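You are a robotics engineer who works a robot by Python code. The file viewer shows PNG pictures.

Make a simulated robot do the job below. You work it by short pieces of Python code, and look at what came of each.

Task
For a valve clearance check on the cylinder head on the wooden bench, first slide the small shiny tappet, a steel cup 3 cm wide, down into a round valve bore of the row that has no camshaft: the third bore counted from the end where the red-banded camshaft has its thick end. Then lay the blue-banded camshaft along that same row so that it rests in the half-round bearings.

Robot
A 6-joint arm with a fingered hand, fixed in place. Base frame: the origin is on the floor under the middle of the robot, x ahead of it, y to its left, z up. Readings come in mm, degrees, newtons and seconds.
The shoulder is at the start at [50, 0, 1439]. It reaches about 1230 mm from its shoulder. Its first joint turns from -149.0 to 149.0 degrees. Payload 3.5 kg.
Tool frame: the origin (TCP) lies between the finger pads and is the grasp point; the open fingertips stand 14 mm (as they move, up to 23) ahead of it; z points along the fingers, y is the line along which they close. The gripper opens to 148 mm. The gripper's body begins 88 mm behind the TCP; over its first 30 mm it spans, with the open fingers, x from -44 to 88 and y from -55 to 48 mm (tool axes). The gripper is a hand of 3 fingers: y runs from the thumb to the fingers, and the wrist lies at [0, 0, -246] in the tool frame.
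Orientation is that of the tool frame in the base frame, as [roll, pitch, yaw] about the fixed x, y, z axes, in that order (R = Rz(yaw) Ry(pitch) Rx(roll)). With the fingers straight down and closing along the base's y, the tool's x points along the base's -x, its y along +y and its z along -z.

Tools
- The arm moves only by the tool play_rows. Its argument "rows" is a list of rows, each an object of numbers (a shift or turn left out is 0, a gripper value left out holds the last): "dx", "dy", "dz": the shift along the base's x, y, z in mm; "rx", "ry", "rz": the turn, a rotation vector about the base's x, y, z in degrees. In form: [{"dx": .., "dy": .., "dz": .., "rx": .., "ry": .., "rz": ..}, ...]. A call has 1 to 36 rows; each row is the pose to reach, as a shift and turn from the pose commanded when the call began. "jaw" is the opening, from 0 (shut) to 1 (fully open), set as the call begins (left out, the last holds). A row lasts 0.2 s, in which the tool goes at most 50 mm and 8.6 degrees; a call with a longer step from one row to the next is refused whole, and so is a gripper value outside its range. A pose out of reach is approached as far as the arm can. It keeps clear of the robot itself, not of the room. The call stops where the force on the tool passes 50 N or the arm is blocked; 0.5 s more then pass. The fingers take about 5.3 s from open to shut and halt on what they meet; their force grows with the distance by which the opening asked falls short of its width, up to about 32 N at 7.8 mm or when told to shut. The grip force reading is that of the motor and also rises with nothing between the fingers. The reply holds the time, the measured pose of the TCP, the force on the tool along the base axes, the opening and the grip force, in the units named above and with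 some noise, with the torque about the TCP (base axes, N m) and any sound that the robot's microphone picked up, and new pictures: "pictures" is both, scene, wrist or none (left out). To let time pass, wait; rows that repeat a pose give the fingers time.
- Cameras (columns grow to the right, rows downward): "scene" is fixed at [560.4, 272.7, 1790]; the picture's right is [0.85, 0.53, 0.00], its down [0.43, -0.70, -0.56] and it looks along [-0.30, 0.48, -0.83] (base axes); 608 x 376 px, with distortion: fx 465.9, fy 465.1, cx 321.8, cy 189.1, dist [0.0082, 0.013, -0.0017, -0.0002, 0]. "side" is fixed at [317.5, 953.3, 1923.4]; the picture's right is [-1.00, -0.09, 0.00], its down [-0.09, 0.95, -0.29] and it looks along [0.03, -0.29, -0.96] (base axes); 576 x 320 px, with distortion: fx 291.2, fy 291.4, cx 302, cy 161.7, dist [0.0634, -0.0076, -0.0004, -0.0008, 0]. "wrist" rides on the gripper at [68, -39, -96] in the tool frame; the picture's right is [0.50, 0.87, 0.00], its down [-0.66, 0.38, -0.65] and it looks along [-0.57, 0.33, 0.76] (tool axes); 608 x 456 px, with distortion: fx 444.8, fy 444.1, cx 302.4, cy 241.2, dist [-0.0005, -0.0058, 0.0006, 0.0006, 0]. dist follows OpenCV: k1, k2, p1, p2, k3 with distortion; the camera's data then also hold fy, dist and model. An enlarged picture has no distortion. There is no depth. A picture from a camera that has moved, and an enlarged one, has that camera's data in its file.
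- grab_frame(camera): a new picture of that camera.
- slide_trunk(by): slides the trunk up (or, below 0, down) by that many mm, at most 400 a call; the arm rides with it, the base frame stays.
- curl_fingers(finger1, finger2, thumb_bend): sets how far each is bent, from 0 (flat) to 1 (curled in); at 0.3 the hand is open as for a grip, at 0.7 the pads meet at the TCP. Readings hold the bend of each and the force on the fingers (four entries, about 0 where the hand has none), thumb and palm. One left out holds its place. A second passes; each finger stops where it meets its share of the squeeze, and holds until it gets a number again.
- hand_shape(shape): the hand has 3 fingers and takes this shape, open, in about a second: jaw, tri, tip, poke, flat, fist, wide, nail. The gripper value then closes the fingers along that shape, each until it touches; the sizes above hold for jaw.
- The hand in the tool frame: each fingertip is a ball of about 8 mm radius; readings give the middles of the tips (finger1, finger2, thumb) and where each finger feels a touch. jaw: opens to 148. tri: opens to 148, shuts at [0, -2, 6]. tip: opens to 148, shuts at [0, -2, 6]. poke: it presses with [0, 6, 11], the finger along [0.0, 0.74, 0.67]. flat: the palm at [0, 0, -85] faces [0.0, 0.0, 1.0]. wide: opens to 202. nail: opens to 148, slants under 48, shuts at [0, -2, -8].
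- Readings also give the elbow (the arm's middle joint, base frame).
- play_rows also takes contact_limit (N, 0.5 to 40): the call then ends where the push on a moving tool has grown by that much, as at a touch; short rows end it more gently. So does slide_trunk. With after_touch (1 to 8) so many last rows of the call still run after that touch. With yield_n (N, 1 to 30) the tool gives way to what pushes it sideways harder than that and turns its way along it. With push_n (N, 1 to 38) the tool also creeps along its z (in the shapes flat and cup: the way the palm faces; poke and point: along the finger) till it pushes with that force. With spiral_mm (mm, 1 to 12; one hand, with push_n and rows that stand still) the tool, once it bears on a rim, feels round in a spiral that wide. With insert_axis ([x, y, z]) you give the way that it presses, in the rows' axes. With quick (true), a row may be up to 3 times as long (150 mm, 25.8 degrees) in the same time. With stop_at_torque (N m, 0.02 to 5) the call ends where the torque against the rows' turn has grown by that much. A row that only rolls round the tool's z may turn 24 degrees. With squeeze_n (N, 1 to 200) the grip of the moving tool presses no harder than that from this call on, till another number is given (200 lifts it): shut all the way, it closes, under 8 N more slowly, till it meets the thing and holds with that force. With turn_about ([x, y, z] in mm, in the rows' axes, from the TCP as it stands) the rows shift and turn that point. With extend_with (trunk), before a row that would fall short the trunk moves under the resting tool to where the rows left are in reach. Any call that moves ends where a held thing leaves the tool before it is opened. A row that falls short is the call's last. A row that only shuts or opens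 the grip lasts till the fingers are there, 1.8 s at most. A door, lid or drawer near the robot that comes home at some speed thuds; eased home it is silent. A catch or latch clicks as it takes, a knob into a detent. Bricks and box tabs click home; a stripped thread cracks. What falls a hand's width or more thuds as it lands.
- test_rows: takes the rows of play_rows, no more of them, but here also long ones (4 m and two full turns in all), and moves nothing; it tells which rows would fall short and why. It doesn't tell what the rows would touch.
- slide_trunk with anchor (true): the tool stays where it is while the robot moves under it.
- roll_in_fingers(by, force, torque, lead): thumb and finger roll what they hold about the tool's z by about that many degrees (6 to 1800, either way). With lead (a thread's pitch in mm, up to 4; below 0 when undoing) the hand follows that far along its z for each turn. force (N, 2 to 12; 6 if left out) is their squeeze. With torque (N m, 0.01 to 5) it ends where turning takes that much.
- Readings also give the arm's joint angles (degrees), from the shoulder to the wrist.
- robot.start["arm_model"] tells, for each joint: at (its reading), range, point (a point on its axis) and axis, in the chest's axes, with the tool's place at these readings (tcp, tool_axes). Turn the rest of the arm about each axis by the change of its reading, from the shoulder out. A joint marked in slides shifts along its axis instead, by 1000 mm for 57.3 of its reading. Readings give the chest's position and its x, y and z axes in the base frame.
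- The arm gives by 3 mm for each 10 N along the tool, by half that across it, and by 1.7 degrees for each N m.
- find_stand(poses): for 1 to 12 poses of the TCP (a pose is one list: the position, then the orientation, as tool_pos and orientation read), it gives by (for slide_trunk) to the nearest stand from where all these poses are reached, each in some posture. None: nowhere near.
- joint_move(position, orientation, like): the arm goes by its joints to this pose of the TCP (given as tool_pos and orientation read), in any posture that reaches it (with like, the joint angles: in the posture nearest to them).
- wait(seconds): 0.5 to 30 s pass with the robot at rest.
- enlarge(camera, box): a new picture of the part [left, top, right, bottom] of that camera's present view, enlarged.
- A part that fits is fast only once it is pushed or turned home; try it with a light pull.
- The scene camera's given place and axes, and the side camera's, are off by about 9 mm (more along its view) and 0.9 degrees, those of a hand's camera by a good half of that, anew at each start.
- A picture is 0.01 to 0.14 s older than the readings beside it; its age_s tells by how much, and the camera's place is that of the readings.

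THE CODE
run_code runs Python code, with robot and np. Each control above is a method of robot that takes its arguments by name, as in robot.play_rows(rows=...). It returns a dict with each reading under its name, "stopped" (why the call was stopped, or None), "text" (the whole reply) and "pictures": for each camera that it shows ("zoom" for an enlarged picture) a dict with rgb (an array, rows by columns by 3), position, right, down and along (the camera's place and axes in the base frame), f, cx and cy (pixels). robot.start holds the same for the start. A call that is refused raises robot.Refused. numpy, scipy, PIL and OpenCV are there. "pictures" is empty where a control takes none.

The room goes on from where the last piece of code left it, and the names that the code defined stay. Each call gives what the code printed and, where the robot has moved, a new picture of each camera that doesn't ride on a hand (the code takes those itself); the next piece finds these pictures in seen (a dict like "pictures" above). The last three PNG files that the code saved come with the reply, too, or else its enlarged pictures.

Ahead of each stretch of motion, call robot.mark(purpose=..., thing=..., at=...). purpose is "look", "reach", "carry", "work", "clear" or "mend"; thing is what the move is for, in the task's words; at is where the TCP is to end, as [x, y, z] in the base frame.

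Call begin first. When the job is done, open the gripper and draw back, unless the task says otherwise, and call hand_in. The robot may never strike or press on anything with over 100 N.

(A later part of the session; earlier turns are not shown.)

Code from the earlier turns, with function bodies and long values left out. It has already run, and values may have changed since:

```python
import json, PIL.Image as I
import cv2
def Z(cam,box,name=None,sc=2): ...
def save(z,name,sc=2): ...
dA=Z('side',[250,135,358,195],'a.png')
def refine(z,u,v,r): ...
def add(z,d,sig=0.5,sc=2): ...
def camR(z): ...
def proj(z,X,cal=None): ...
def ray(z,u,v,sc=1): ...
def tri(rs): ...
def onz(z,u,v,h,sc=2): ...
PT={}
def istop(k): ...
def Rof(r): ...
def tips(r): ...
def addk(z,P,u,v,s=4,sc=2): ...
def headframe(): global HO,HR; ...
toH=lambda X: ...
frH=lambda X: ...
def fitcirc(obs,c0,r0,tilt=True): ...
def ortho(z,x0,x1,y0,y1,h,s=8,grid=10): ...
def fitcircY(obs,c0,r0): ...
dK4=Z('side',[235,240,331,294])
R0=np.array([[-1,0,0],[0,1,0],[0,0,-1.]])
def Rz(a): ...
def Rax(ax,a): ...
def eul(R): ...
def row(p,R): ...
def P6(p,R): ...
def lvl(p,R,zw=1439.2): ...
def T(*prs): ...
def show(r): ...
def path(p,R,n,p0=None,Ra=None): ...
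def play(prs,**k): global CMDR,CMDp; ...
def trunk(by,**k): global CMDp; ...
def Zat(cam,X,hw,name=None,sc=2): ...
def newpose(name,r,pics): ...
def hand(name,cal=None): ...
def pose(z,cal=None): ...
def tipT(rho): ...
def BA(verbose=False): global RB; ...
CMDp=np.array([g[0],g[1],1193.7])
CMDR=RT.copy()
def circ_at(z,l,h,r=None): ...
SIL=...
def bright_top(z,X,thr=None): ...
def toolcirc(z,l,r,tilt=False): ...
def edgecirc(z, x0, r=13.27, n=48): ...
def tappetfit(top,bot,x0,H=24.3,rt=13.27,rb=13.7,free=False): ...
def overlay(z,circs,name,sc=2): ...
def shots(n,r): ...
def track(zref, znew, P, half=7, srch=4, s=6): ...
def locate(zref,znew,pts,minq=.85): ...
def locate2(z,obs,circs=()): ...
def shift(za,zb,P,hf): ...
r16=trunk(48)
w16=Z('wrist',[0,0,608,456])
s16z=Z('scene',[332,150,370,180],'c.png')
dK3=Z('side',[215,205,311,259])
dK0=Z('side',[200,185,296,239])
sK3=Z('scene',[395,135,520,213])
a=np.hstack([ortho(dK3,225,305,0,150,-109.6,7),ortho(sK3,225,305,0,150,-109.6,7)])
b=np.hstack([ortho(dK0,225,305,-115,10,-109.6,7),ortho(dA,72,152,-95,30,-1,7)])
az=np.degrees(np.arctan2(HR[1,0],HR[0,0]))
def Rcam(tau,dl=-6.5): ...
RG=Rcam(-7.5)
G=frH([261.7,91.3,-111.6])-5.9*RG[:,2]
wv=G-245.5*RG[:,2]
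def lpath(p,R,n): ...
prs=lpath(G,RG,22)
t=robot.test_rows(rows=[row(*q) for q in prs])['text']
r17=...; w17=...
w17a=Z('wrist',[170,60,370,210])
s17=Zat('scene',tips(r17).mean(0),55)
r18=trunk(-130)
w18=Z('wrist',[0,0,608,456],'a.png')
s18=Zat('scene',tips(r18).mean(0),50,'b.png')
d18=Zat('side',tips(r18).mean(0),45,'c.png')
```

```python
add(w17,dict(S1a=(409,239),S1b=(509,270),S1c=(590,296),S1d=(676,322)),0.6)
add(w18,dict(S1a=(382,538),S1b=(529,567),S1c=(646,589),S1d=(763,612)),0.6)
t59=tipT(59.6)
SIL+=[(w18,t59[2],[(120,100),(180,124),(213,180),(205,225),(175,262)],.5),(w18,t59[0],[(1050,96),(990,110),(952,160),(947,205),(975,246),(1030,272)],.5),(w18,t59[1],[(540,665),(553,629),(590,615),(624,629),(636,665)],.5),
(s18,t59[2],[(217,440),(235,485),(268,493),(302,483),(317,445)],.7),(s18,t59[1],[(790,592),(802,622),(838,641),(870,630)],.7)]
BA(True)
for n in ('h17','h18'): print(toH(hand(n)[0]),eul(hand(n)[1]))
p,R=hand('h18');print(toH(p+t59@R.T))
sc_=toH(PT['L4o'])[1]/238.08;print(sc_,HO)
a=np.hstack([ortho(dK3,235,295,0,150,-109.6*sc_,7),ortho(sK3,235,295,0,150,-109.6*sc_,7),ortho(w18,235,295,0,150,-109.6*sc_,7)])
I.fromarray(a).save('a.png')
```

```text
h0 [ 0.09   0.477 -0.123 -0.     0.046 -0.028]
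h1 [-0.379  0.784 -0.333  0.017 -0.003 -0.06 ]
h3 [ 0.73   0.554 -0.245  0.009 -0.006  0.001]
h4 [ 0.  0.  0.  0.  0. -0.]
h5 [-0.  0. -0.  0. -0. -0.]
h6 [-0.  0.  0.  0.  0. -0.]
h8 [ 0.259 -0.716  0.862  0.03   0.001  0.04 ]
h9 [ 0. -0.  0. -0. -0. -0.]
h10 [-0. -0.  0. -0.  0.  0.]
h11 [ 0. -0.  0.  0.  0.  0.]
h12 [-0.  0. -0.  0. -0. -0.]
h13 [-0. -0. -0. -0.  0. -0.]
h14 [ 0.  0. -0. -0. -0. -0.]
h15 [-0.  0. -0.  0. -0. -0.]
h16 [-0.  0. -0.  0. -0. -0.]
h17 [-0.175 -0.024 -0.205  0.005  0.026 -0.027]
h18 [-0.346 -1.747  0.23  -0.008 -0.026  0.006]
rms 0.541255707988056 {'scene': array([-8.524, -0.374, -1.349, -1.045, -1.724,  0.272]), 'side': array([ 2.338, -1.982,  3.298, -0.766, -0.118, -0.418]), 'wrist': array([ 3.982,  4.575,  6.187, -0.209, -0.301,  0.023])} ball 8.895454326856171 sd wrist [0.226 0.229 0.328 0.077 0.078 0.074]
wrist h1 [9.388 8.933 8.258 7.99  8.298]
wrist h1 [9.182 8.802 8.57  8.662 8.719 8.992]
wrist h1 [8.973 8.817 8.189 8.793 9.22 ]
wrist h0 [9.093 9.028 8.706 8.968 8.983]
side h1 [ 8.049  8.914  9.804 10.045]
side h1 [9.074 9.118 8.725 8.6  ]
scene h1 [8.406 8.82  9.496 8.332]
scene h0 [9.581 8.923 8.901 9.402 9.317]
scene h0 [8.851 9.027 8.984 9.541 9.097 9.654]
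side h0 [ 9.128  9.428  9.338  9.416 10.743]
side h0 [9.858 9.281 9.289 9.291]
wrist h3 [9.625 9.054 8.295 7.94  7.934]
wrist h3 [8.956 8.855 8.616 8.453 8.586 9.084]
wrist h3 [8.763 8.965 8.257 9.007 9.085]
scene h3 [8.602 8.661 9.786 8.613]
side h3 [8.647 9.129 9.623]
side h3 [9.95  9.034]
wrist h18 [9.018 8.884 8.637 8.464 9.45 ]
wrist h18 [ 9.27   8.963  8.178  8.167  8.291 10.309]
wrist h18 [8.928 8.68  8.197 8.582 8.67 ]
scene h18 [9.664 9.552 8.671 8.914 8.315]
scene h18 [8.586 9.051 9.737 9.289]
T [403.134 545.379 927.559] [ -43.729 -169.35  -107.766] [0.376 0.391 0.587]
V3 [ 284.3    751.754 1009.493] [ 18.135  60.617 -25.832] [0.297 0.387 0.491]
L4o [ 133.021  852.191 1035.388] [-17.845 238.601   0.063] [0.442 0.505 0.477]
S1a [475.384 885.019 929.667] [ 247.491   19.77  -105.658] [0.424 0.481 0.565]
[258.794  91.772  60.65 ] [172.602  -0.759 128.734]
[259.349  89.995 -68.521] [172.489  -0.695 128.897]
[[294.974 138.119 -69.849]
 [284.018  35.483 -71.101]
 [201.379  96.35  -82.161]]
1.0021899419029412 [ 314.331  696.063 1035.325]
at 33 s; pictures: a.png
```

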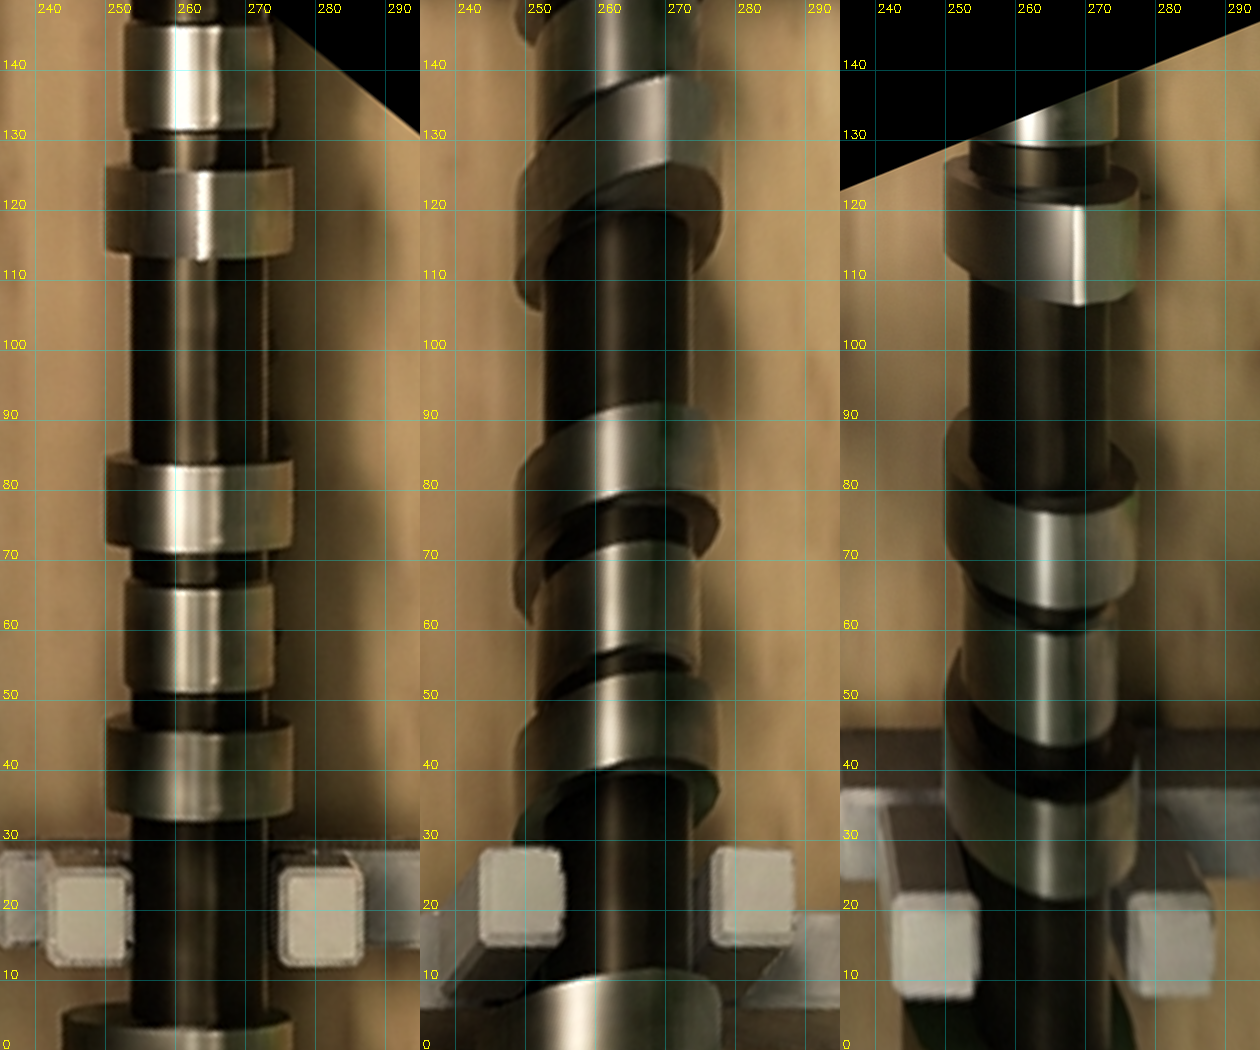

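```python
az=np.degrees(np.arctan2(HR[1,0],HR[0,0]))
RG=Rcam(-8.0)
prs=lpath(CMDp+HR@[2.45,1.6,0],RG,2);t=robot.test_rows(rows=[row(*q) for q in prs])['text'];print(t)
if t.startswith('every'):
    r19=play(prs)
    w19=Z('wrist',[0,0,608,456]);newpose('h19',r19,[w19])
    ptsS=[(k,PT[k],8) for k in ('S1a','S1b','S1c','S1d')]+[('L5',frH([263.5,114,-91]),5),('L4',frH([263.5,85,-96.5]),6),('L3',frH([263.5,35,-96.5]),6),('blue',frH([263.5,-56,-100]),8)]
    locate(w18,w19,ptsS)
    p,R=hand('h19');tp_=toH(p+t59@R.T);print(tp_,tp_.mean(0))
    if abs(tp_.mean(0)[0]-262.6)<1.0 and abs(tp_.mean(0)[1]-91.6)<1.2:
        r20=trunk(-111.8-tp_.mean(0)[2],contact_limit=4)
        w20=Z('wrist',[0,0,608,456],'a.png');s20=Zat('scene',tips(r20).mean(0),50,'b.png');newpose('h20',r20,[w20,s20])
```

```text
every row is in reach
fingertips at the last pose, as now bent (base frame): [[425.0, 1006.0, 966.0], [490.0, 925.0, 964.0], [389.0, 911.0, 953.0]]
time: 34.0
tool_pos: [433.8, 945.8, 966.3]
orientation: [172.1, -0.6, 128.2]
force: [-0.8, -0.8, -1.0]
ft_torque: [0.01, 0.02, 0.0]
grip_width: 102.0
grasp_force: 0.0
shape: jaw
bend: [0.42, 0.42, 0.43]
finger forces: [0.0, 0.0, 0.1, 0.0, 0.0, 0.1]
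fingertips: [[51.7, 30.5, 5.6], [-51.6, 30.1, 5.8], [-0.6, -59.3, 7.0]]
joint angles: [-68.7, 0.0, 15.8, 15.8, -3.5, -82.9, 30.6]
elbow: [372.9, 827.6, 1210.1]
joints allow a turn about the tool's z of: [140.0, -200.0]
trunk travel left (down, up): [-725.0, 245.0]
chest position: [0.6, -0.6, 1210.2]
chest axes: [[1.0, 0.0, 0.0001], [0.0, 1.0, -0.0002], [-0.0001, 0.0002, 1.0]]
TCP head [261.053  92.156 -69.025] 
tips head
 [[297.93  139.841 -69.839]
 [285.351  37.318 -71.173]
 [203.631  98.548 -84.115]]
h19 [435.237 946.444 967.649] [433.8, 945.8, 966.3] [172.221  -0.712 128.385] [172.1, -0.6, 128.2]
[('S1a', 0.99, 0.11), ('S1b', 0.99, 0.09), ('S1c', 0.98, 0.33), ('S1d', 0.96, 0.22), ('L5', 1.0, 0.1), ('L4', 1.0, 0.14), ('L3', 1.0, 0.06), ('blue', 0.98, 0.07)] [-0.219 -1.297  0.27   0.033 -0.026  0.103]
hand [260.717  91.112 -68.081] [172.12   -0.665 128.396]
[[296.773 138.919 -69.24 ]
 [284.919  36.381 -70.439]
 [202.893  97.961 -82.095]] [261.528  91.087 -73.925]
at 34 s; pictures: scene, side, 198_zoom.png
```

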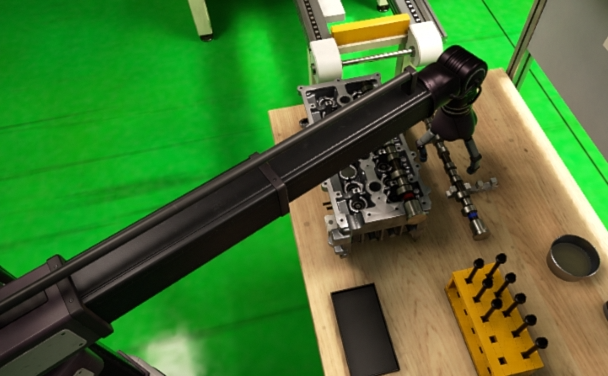

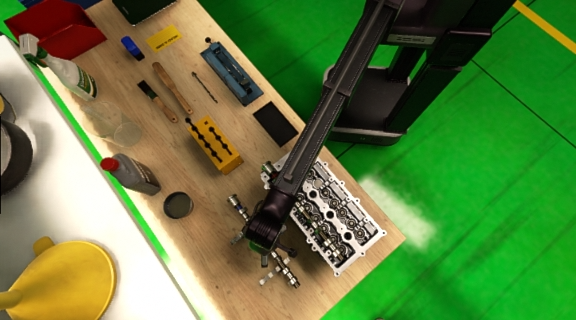

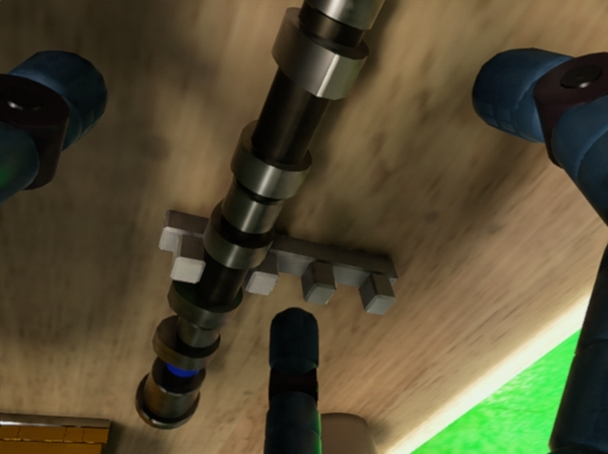

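```python
r20=trunk(-111.8-tp_.mean(0)[2],contact_limit=4)
w20=Z('wrist',[0,0,608,456],'a.png');s20=Zat('scene',tips(r20).mean(0),50,'b.png');newpose('h20',r20,[w20,s20])
locate(w18,w20,ptsS,.7)
p,R=hand('h20');tp_=toH(p+t59@R.T);print(tp_,tp_.mean(0))
I.fromarray(np.hstack([ortho(dK3,235,295,0,150,-109.85,7),ortho(s20,235,295,0,150,-109.85,7),ortho(w20,235,295,0,150,-109.85,7)])).save('c.png')
```

```text
time: 36.8
tool_pos: [434.6, 946.7, 928.6]
orientation: [172.1, -0.6, 128.4]
force: [0.7, 0.3, 0.7]
ft_torque: [0.01, 0.0, 0.01]
grip_width: 102.0
grasp_force: 0.0
shape: jaw
bend: [0.42, 0.42, 0.43]
finger forces: [0.1, 0.1, 0.0, 0.0, 0.1, 0.0]
fingertips: [[51.7, 30.5, 5.6], [-51.6, 30.1, 5.8], [-0.6, -59.3, 7.0]]
joint angles: [-68.7, 0.0, 15.8, 15.8, -3.5, -82.8, 30.6]
elbow: [375.7, 829.0, 1173.8]
trunk travel left (down, up): [-687.0, 283.0]
chest position: [-0.3, 0.0, 1172.4]
chest axes: [[1.0, 0.0, 0.0], [0.0, 1.0, -0.0002], [0.0, 0.0002, 1.0]]
TCP head [ 262.255   92.226 -106.725] 
tips head
 [[ 298.966  140.04  -107.539]
 [ 286.744   37.474 -108.873]
 [ 204.811   98.419 -121.815]]
h20 [433.771 947.322 930.531] [434.6, 946.7, 928.6] [172.062  -0.766 128.356] [172.1, -0.6, 128.4]
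[('S1a', 0.98, 1.78), ('S1c', 0.75, 0.15), ('S1d', 0.94, 0.82), ('L5', 0.77, 0.21), ('L4', 0.97, 2.34), ('L3', 0.8, 1.86), ('blue', 0.86, 0.09)] [ 0.682 -1.16   0.799 -0.028 -0.03   0.019]
hand [ 261.844   91.437 -104.961] [172.075  -0.643 128.397]
[[ 297.9    139.243 -106.117]
 [ 286.048   36.705 -107.275]
 [ 204.03    98.279 -119.021]] [ 262.659   91.409 -110.804]
at 37 s; pictures: scene, side, a.png, b.png, c.png
```

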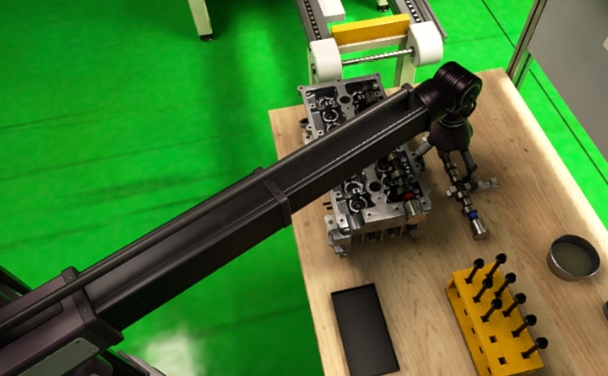

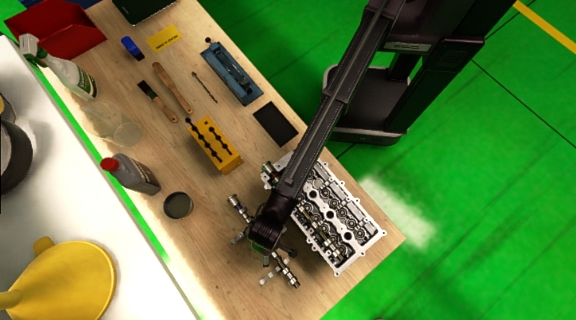

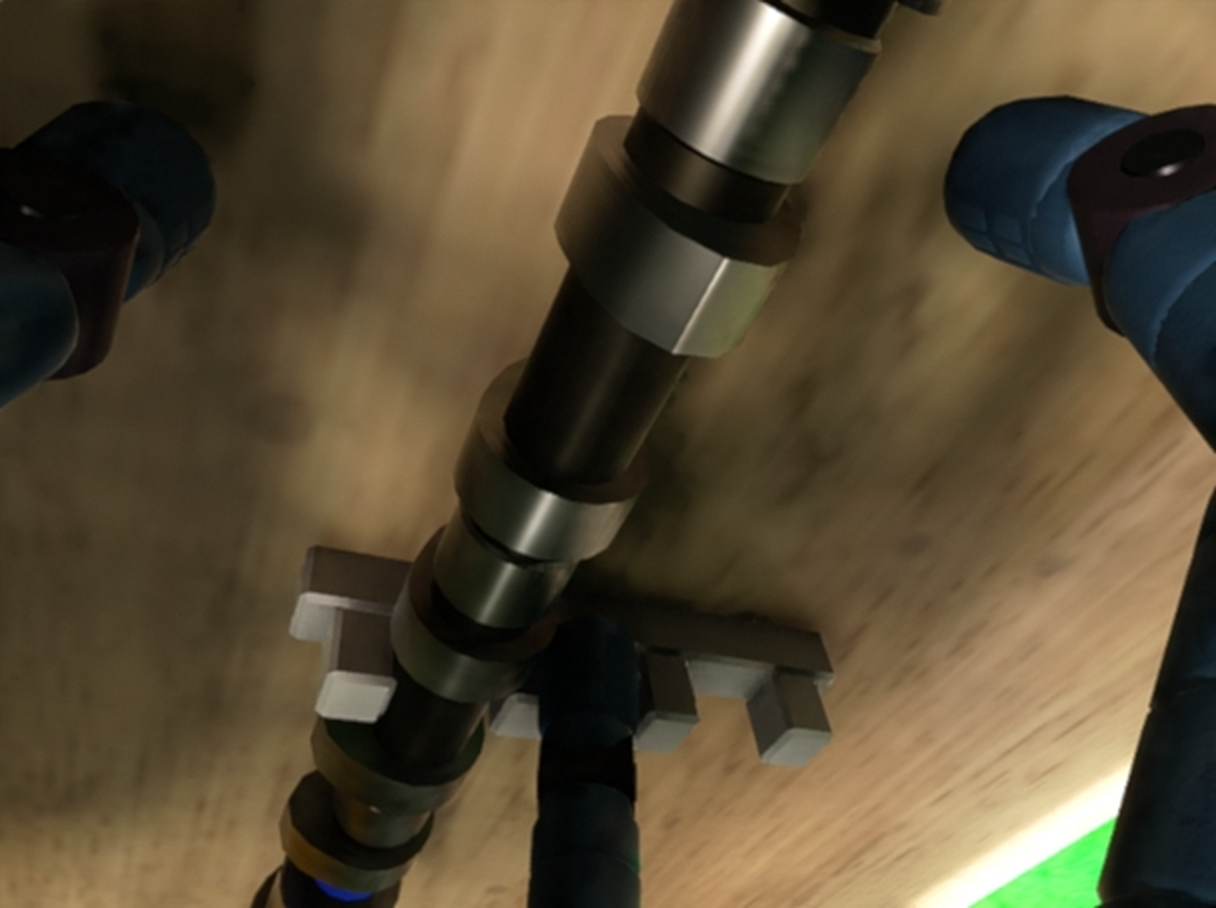

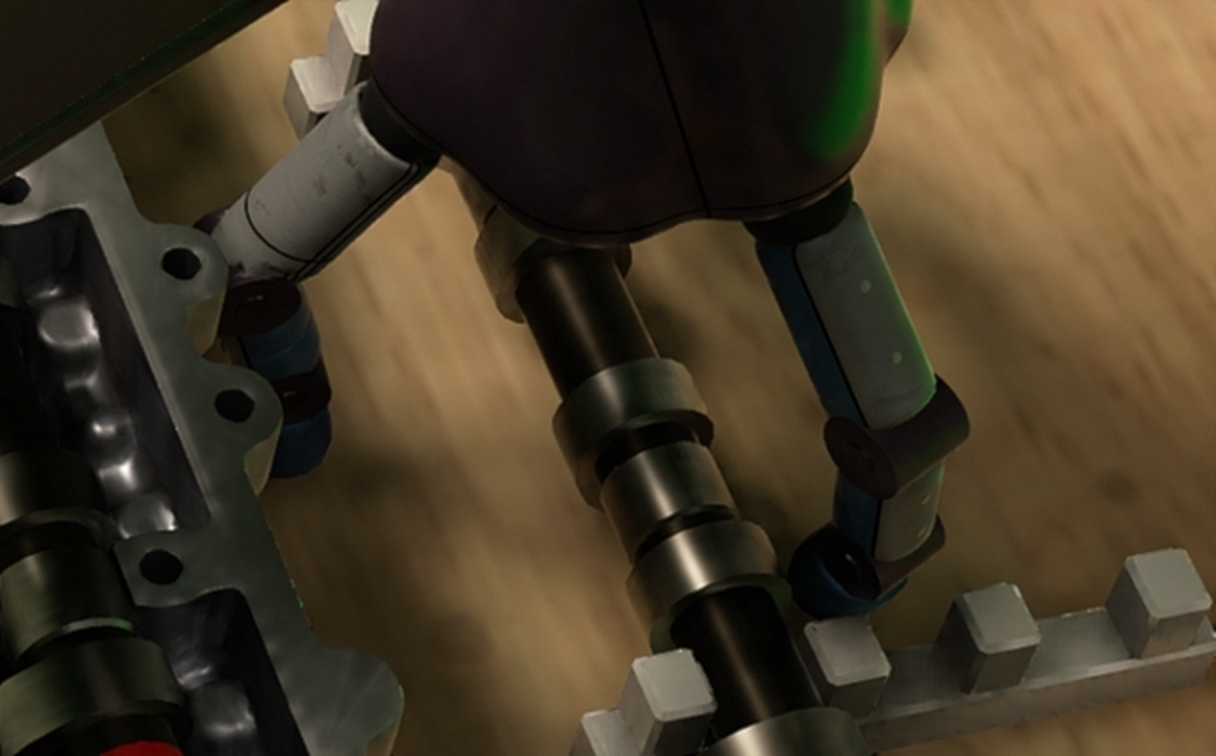

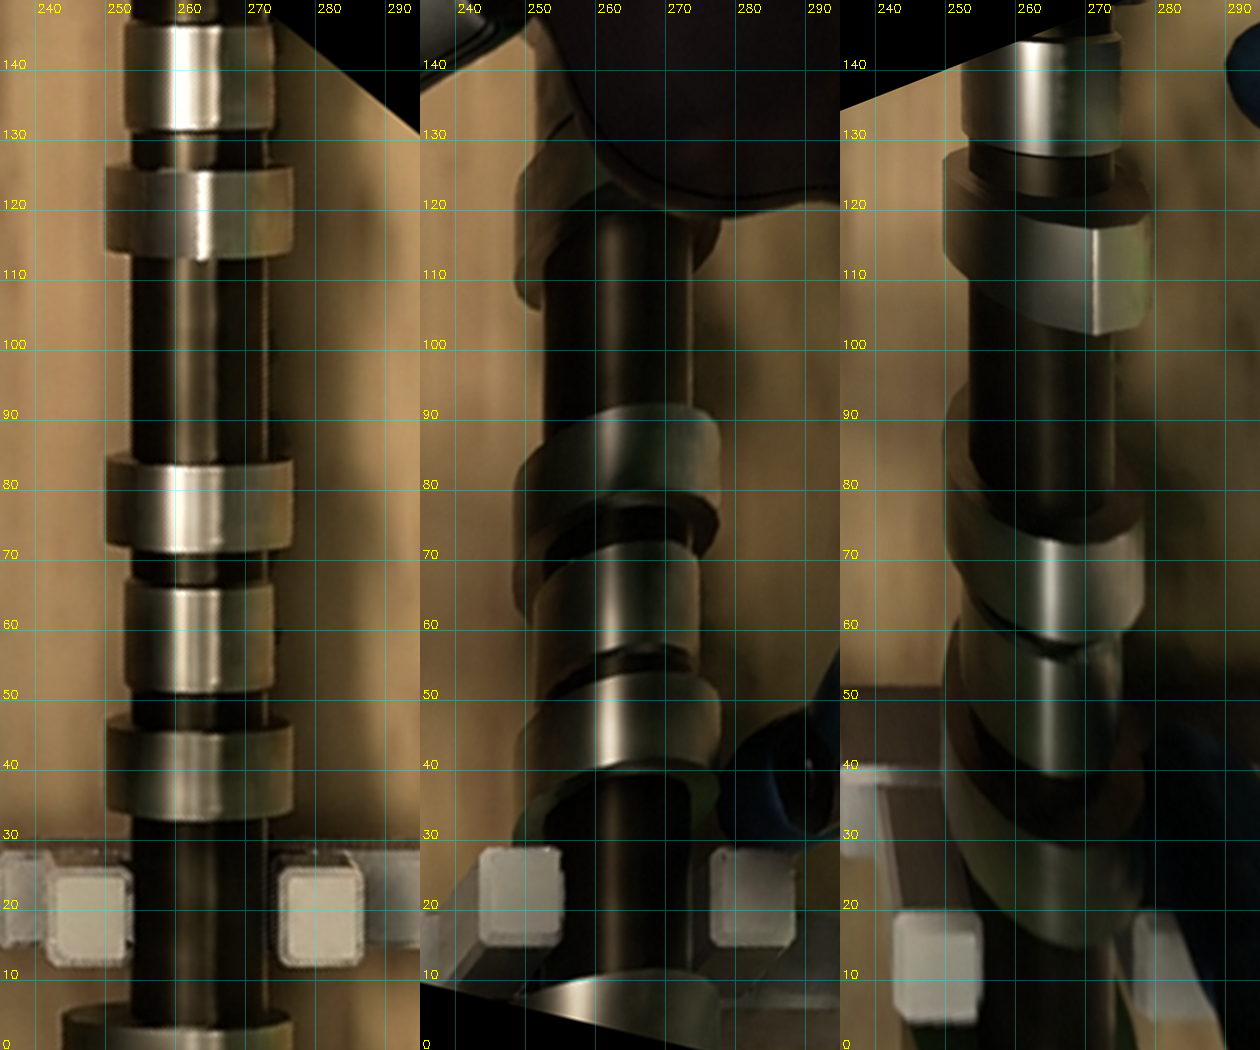

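```python
locate2(w20,[(w20,PT['S1a'],(355,698),.5),(w20,PT['S1d'],(796,747),.5),(w20,PT['S1c'],(663,733),.7)])
p,R=hand('h20');tp_=toH(p+t59@R.T);print(tp_.mean(0))
r21=show(robot.curl_fingers(finger1=0.567,finger2=0.471,thumb_bend=0.7))
w21=Z('wrist',[0,0,608,456],'a.png');s21=Zat('scene',tips(r21).mean(0),50,'b.png');newpose('h21',r21,[w21,s21])
```

```text
[ 0.1 -0.4  0.2  0.8 -0.6 -0.2 -0.  -0.6  0.3  0.3 -0.3 -0.2]
hand [ 261.546   92.159 -105.319] [172.042  -0.685 128.354]
[ 262.366   92.134 -111.162]
time: 38.2
tool_pos: [433.4, 946.9, 928.3]
orientation: [172.1, -0.6, 128.8]
force: [-2.5, -2.6, -0.2]
mean force: [0.35, 0.13, 0.15]
ft_torque: [-0.02, -0.03, 0.2]
grip_width: 27.7
grasp_force: 10.8
shape: fingers
bend: [0.55, 0.47, 0.7]
finger forces: [3.4, 5.6, 0.0, 0.1, 12.2, 0.1]
fingertips: [[30.3, 19.6, 7.7], [-43.3, 26.1, 6.8], [-0.5, -9.9, 7.8]]
touch: [[29.0, 14.2, 6.9], [-43.3, 21.0, 7.1], [1.0, -5.9, 7.3]]
joint angles: [-68.8, 0.0, 15.8, 15.8, -3.5, -82.9, 30.4]
elbow: [373.1, 829.7, 1171.7]
trunk travel left (down, up): [-687.0, 283.0]
chest position: [-0.6, -0.2, 1172.5]
chest axes: [[1.0, 0.0003, 0.0003], [-0.0003, 1.0, -0.0001], [-0.0003, 0.0001, 1.0]]
TCP head [ 261.548   93.216 -107.025] 
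tips head
 [[ 285.173  121.182 -111.641]
 [ 283.513   47.315 -110.627]
 [ 252.821   93.756 -116.117]]
h21 [433.654 947.074 930.564] [433.4, 946.9, 928.3] [172.121  -0.606 128.639] [172.1, -0.6, 128.8]
at 38 s; pictures: scene, side, a.png, b.png
```

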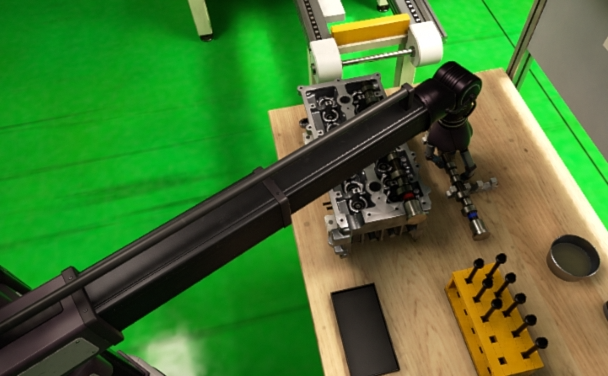

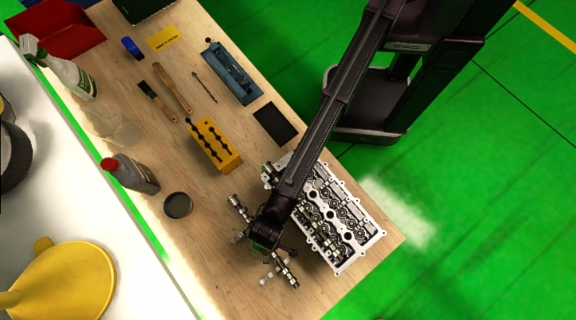

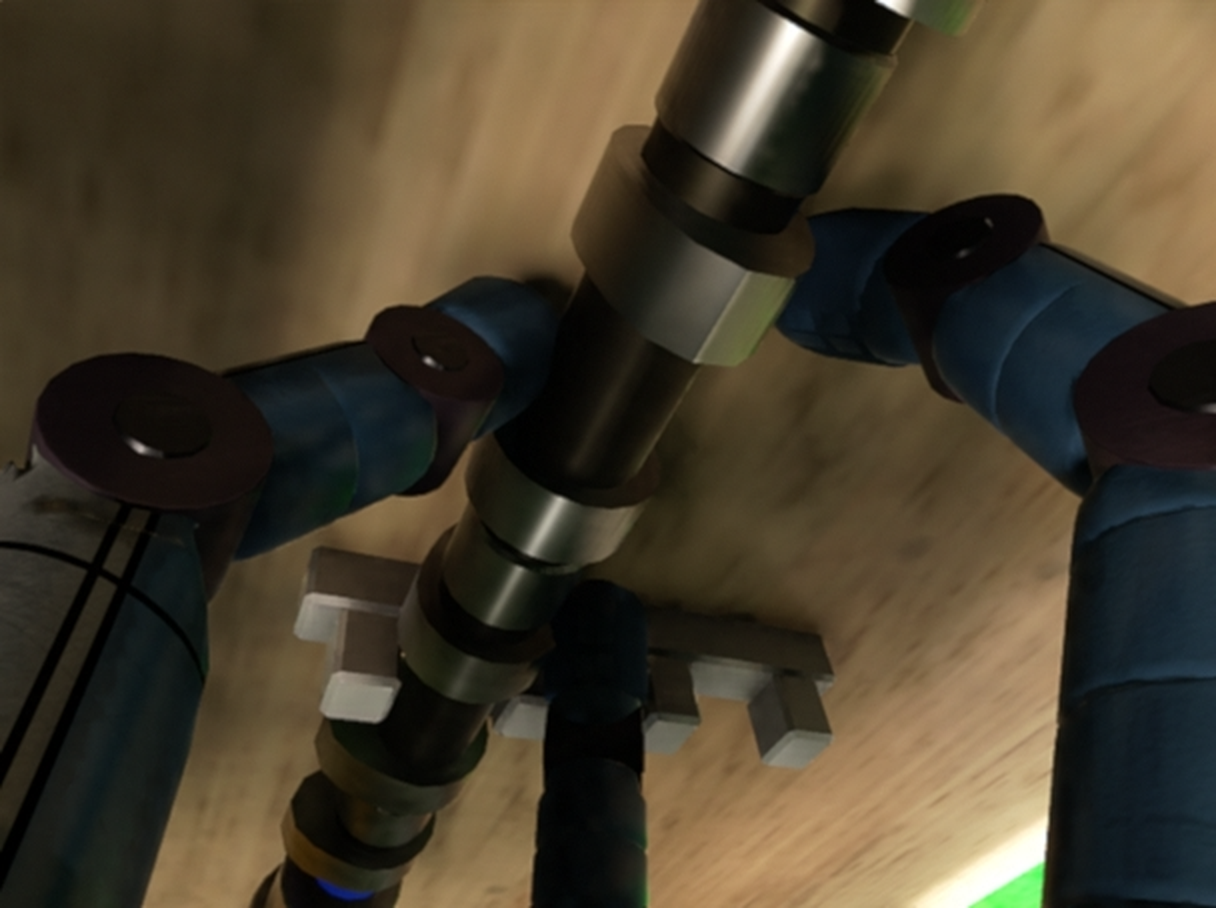

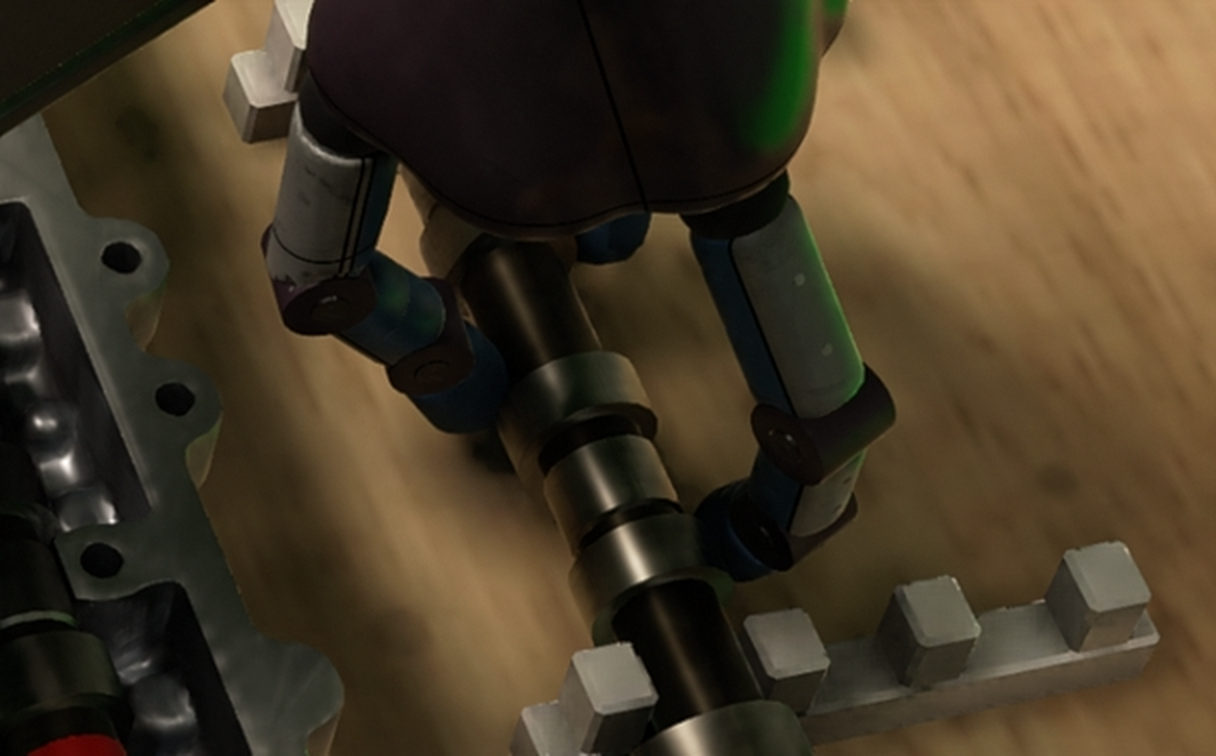

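```python
locate(w20,w21,[(k,PT[k],8) for k in ('S1a','S1d')]+[('k1',frH([236,26,-122]),8),('k2',frH([345,30,-130]),10),('k3',frH([325,26,-122]),8),('w1',onz(w20,270,420,HO[2]-133.3),12),('w2',onz(w20,915,545,HO[2]-133.3),14)],.8)
p,R=hand('h21');print(toH(p+np.array(r21['fingertips'])@R.T),toH(p+np.array(r21['touch'])@R.T))
def gam(a,g=.55): return (255*(a/255.)**g).astype(np.uint8)
d21a=Z('side',[235,240,331,294]); d21b=Z('side',[200,185,296,239])
I.fromarray(gam(np.hstack([ortho(s20,235,295,0,150,-109.85,7),ortho(s21,235,295,0,150,-109.85,7),ortho(w21,235,295,0,150,-109.85,7)]))).save('a.png')
I.fromarray(np.hstack([ortho(dK4,230,300,140,280,-109.85,7),ortho(d21a,230,300,140,280,-109.85,7)])).save('b.png')
w21z=Z('wrist',[190,80,450,275]);w21z['hp']='h21';I.fromarray(cv2.resize(gam(w21z['rgb']),None,fx=2,fy=2)).save('c.png')
```

```text
[('S1a', 0.99, 0.02), ('S1d', 0.97, 0.47), ('k1', 0.99, 0.04), ('k2', 0.99, 0.33), ('k3', 0.99, 0.54), ('w2', 0.98, 0.22)] [-0.611 -1.453  0.73   0.021 -0.01  -0.027]
hand [ 260.24    92.593 -105.163] [172.09   -0.613 128.692]
[[ 283.919  120.514 -109.767]
 [ 282.119   46.651 -108.769]
 [ 251.516   93.15  -114.256]] [[ 278.351  119.821 -109.732]
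 [ 277.14    47.211 -109.768]
 [ 255.549   94.203 -113.194]]
at 38 s; pictures: a.png, b.png, c.png
```

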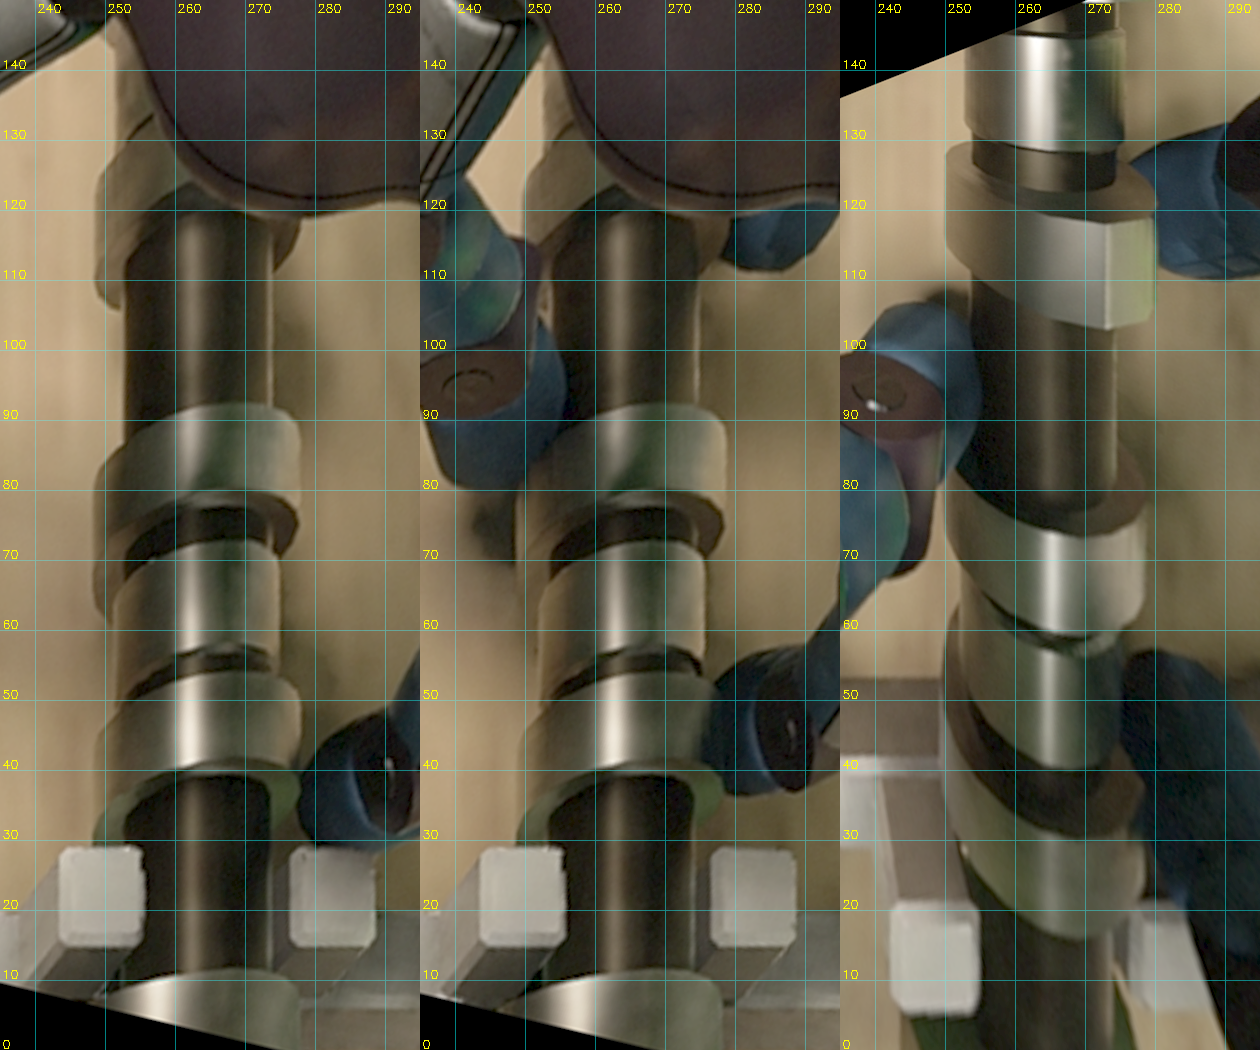

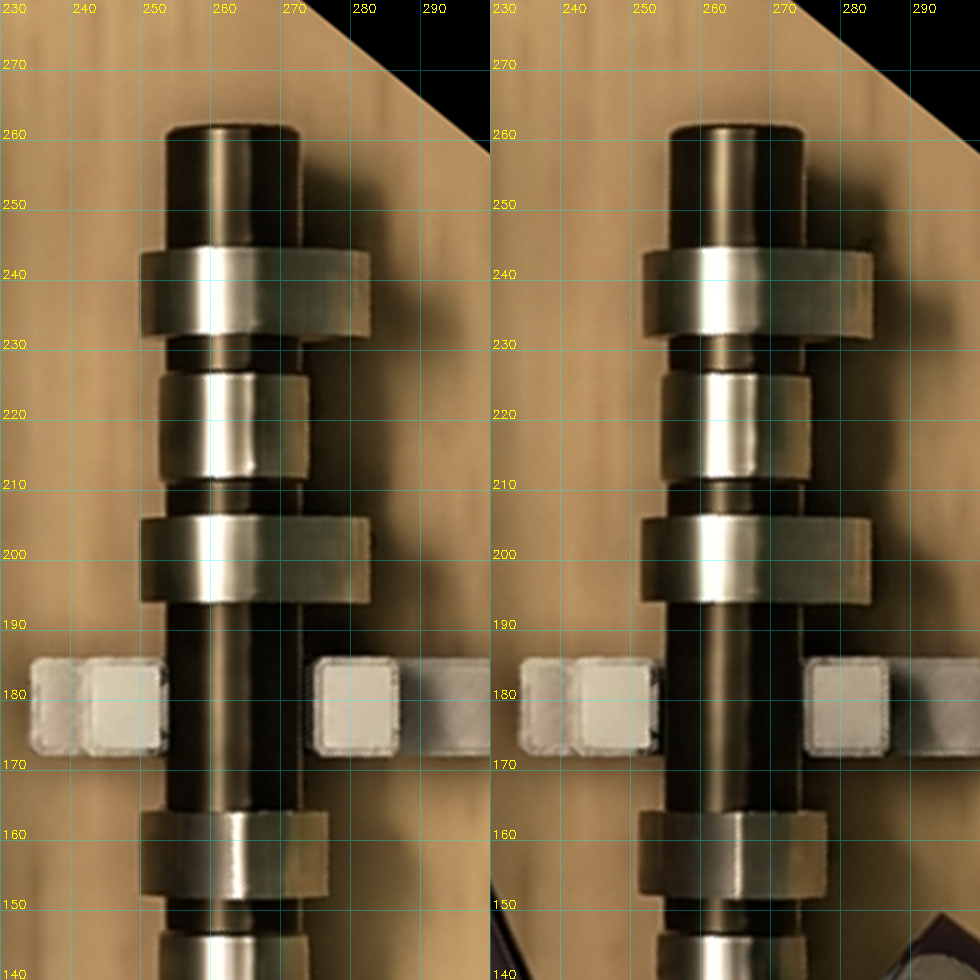

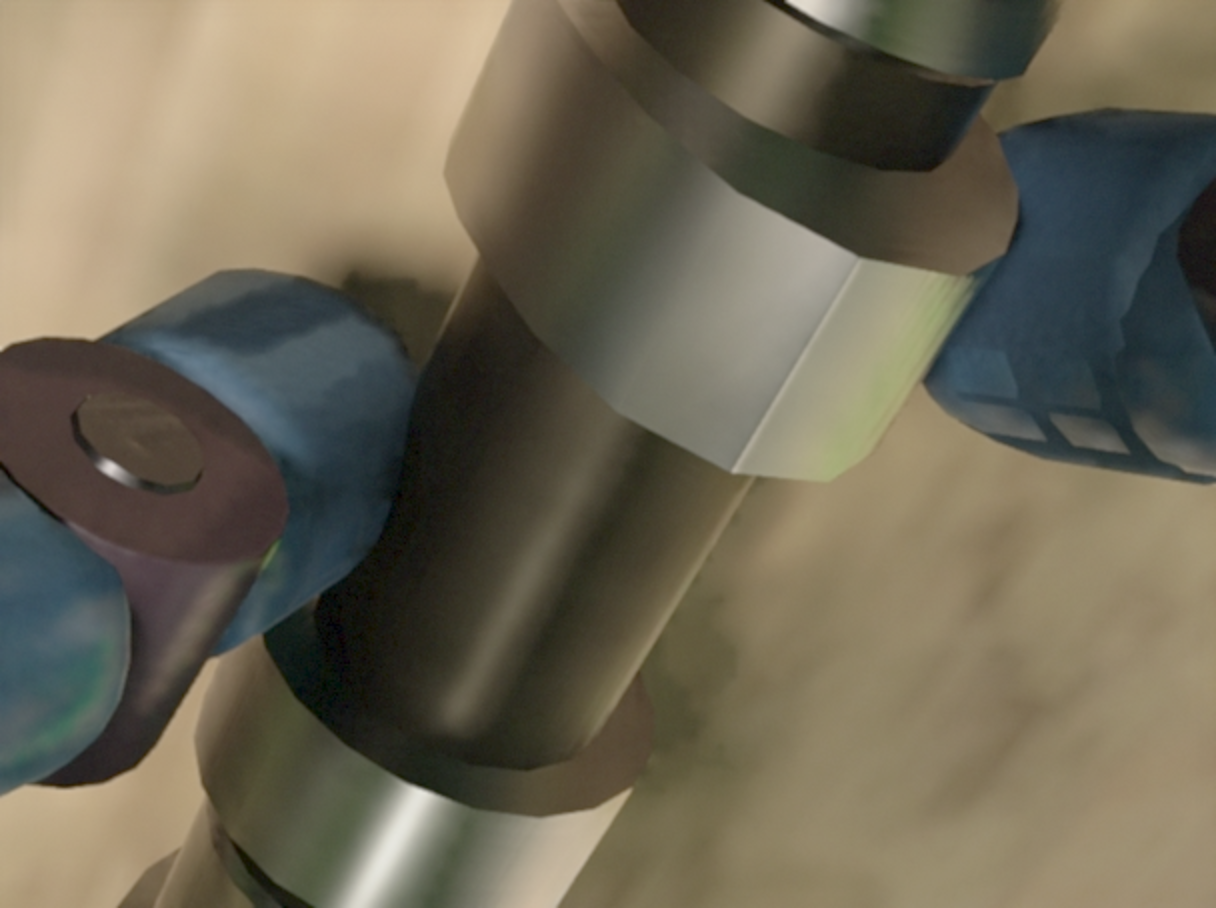

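```python
r22=show(robot.curl_fingers(finger1=0.582,thumb_bend=0.78))
w22=Z('wrist',[0,0,608,456],'a.png');s22=Zat('scene',tips(r22).mean(0),50,'b.png');newpose('h22',r22,[w22,s22])
ptsB=[(k,PT[k],8) for k in ('S1a','S1d')]+[('k1',frH([236,26,-122]),8),('k2',frH([345,30,-130]),10),('k3',frH([325,26,-122]),8),('w2',onz(w20,915,545,HO[2]-133.3),14)]
locate(w20,w22,ptsB,.8)
p,R=hand('h22');print(toH(p+np.array(r22['fingertips'])@R.T))
```

```text
time: 39.1
tool_pos: [431.9, 945.9, 927.7]
orientation: [172.3, -1.0, 129.0]
force: [-2.9, -1.6, 0.0]
mean force: [-3.18, -3.05, -0.06]
ft_torque: [0.1, 0.14, 0.31]
grip_width: 25.7
grasp_force: 30.2
shape: fingers
bend: [0.56, 0.46, 0.69]
finger forces: [15.8, 12.7, 0.1, 0.0, 31.6, 0.1]
fingertips: [[29.0, 19.8, 7.0], [-44.1, 27.1, 5.1], [0.6, -10.2, 6.6]]
touch: [[27.4, 15.2, 7.6], [-44.7, 22.2, 5.2], [-0.2, -4.7, 6.0]]
joint angles: [-68.7, 0.0, 15.7, 15.7, -3.0, -82.8, 30.0]
elbow: [372.0, 827.3, 1171.0]
trunk travel left (down, up): [-687.0, 283.0]
chest position: [0.2, 1.0, 1171.5]
chest axes: [[1.0, 0.0, 0.0001], [0.0, 1.0, -0.0003], [-0.0001, 0.0003, 1.0]]
TCP head [ 259.78    93.57  -107.625] 
tips head
 [[ 283.261  120.335 -111.402]
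 [ 282.569   46.868 -109.818]
 [ 250.684   95.266 -115.521]]
h22 [432.718 945.867 928.875] [431.9, 945.9, 927.7] [172.249  -1.012 129.   ] [172.3, -1.0, 129.0]
[('S1a', 0.99, 0.04), ('S1d', 0.98, 0.38), ('k1', 0.99, 0.06), ('k2', 1.0, 0.58), ('k3', 0.98, 0.77), ('w2', 0.97, 0.17)] [-0.25  -0.405  0.557  0.014 -0.009 -0.022]
hand [ 259.595   93.159 -106.48 ] [172.259  -1.011 128.978]
[[ 283.089  119.916 -110.237]
 [ 282.367   46.448 -108.662]
 [ 250.505   94.86  -114.382]]
at 39 s; pictures: scene, side, a.png, b.png
```

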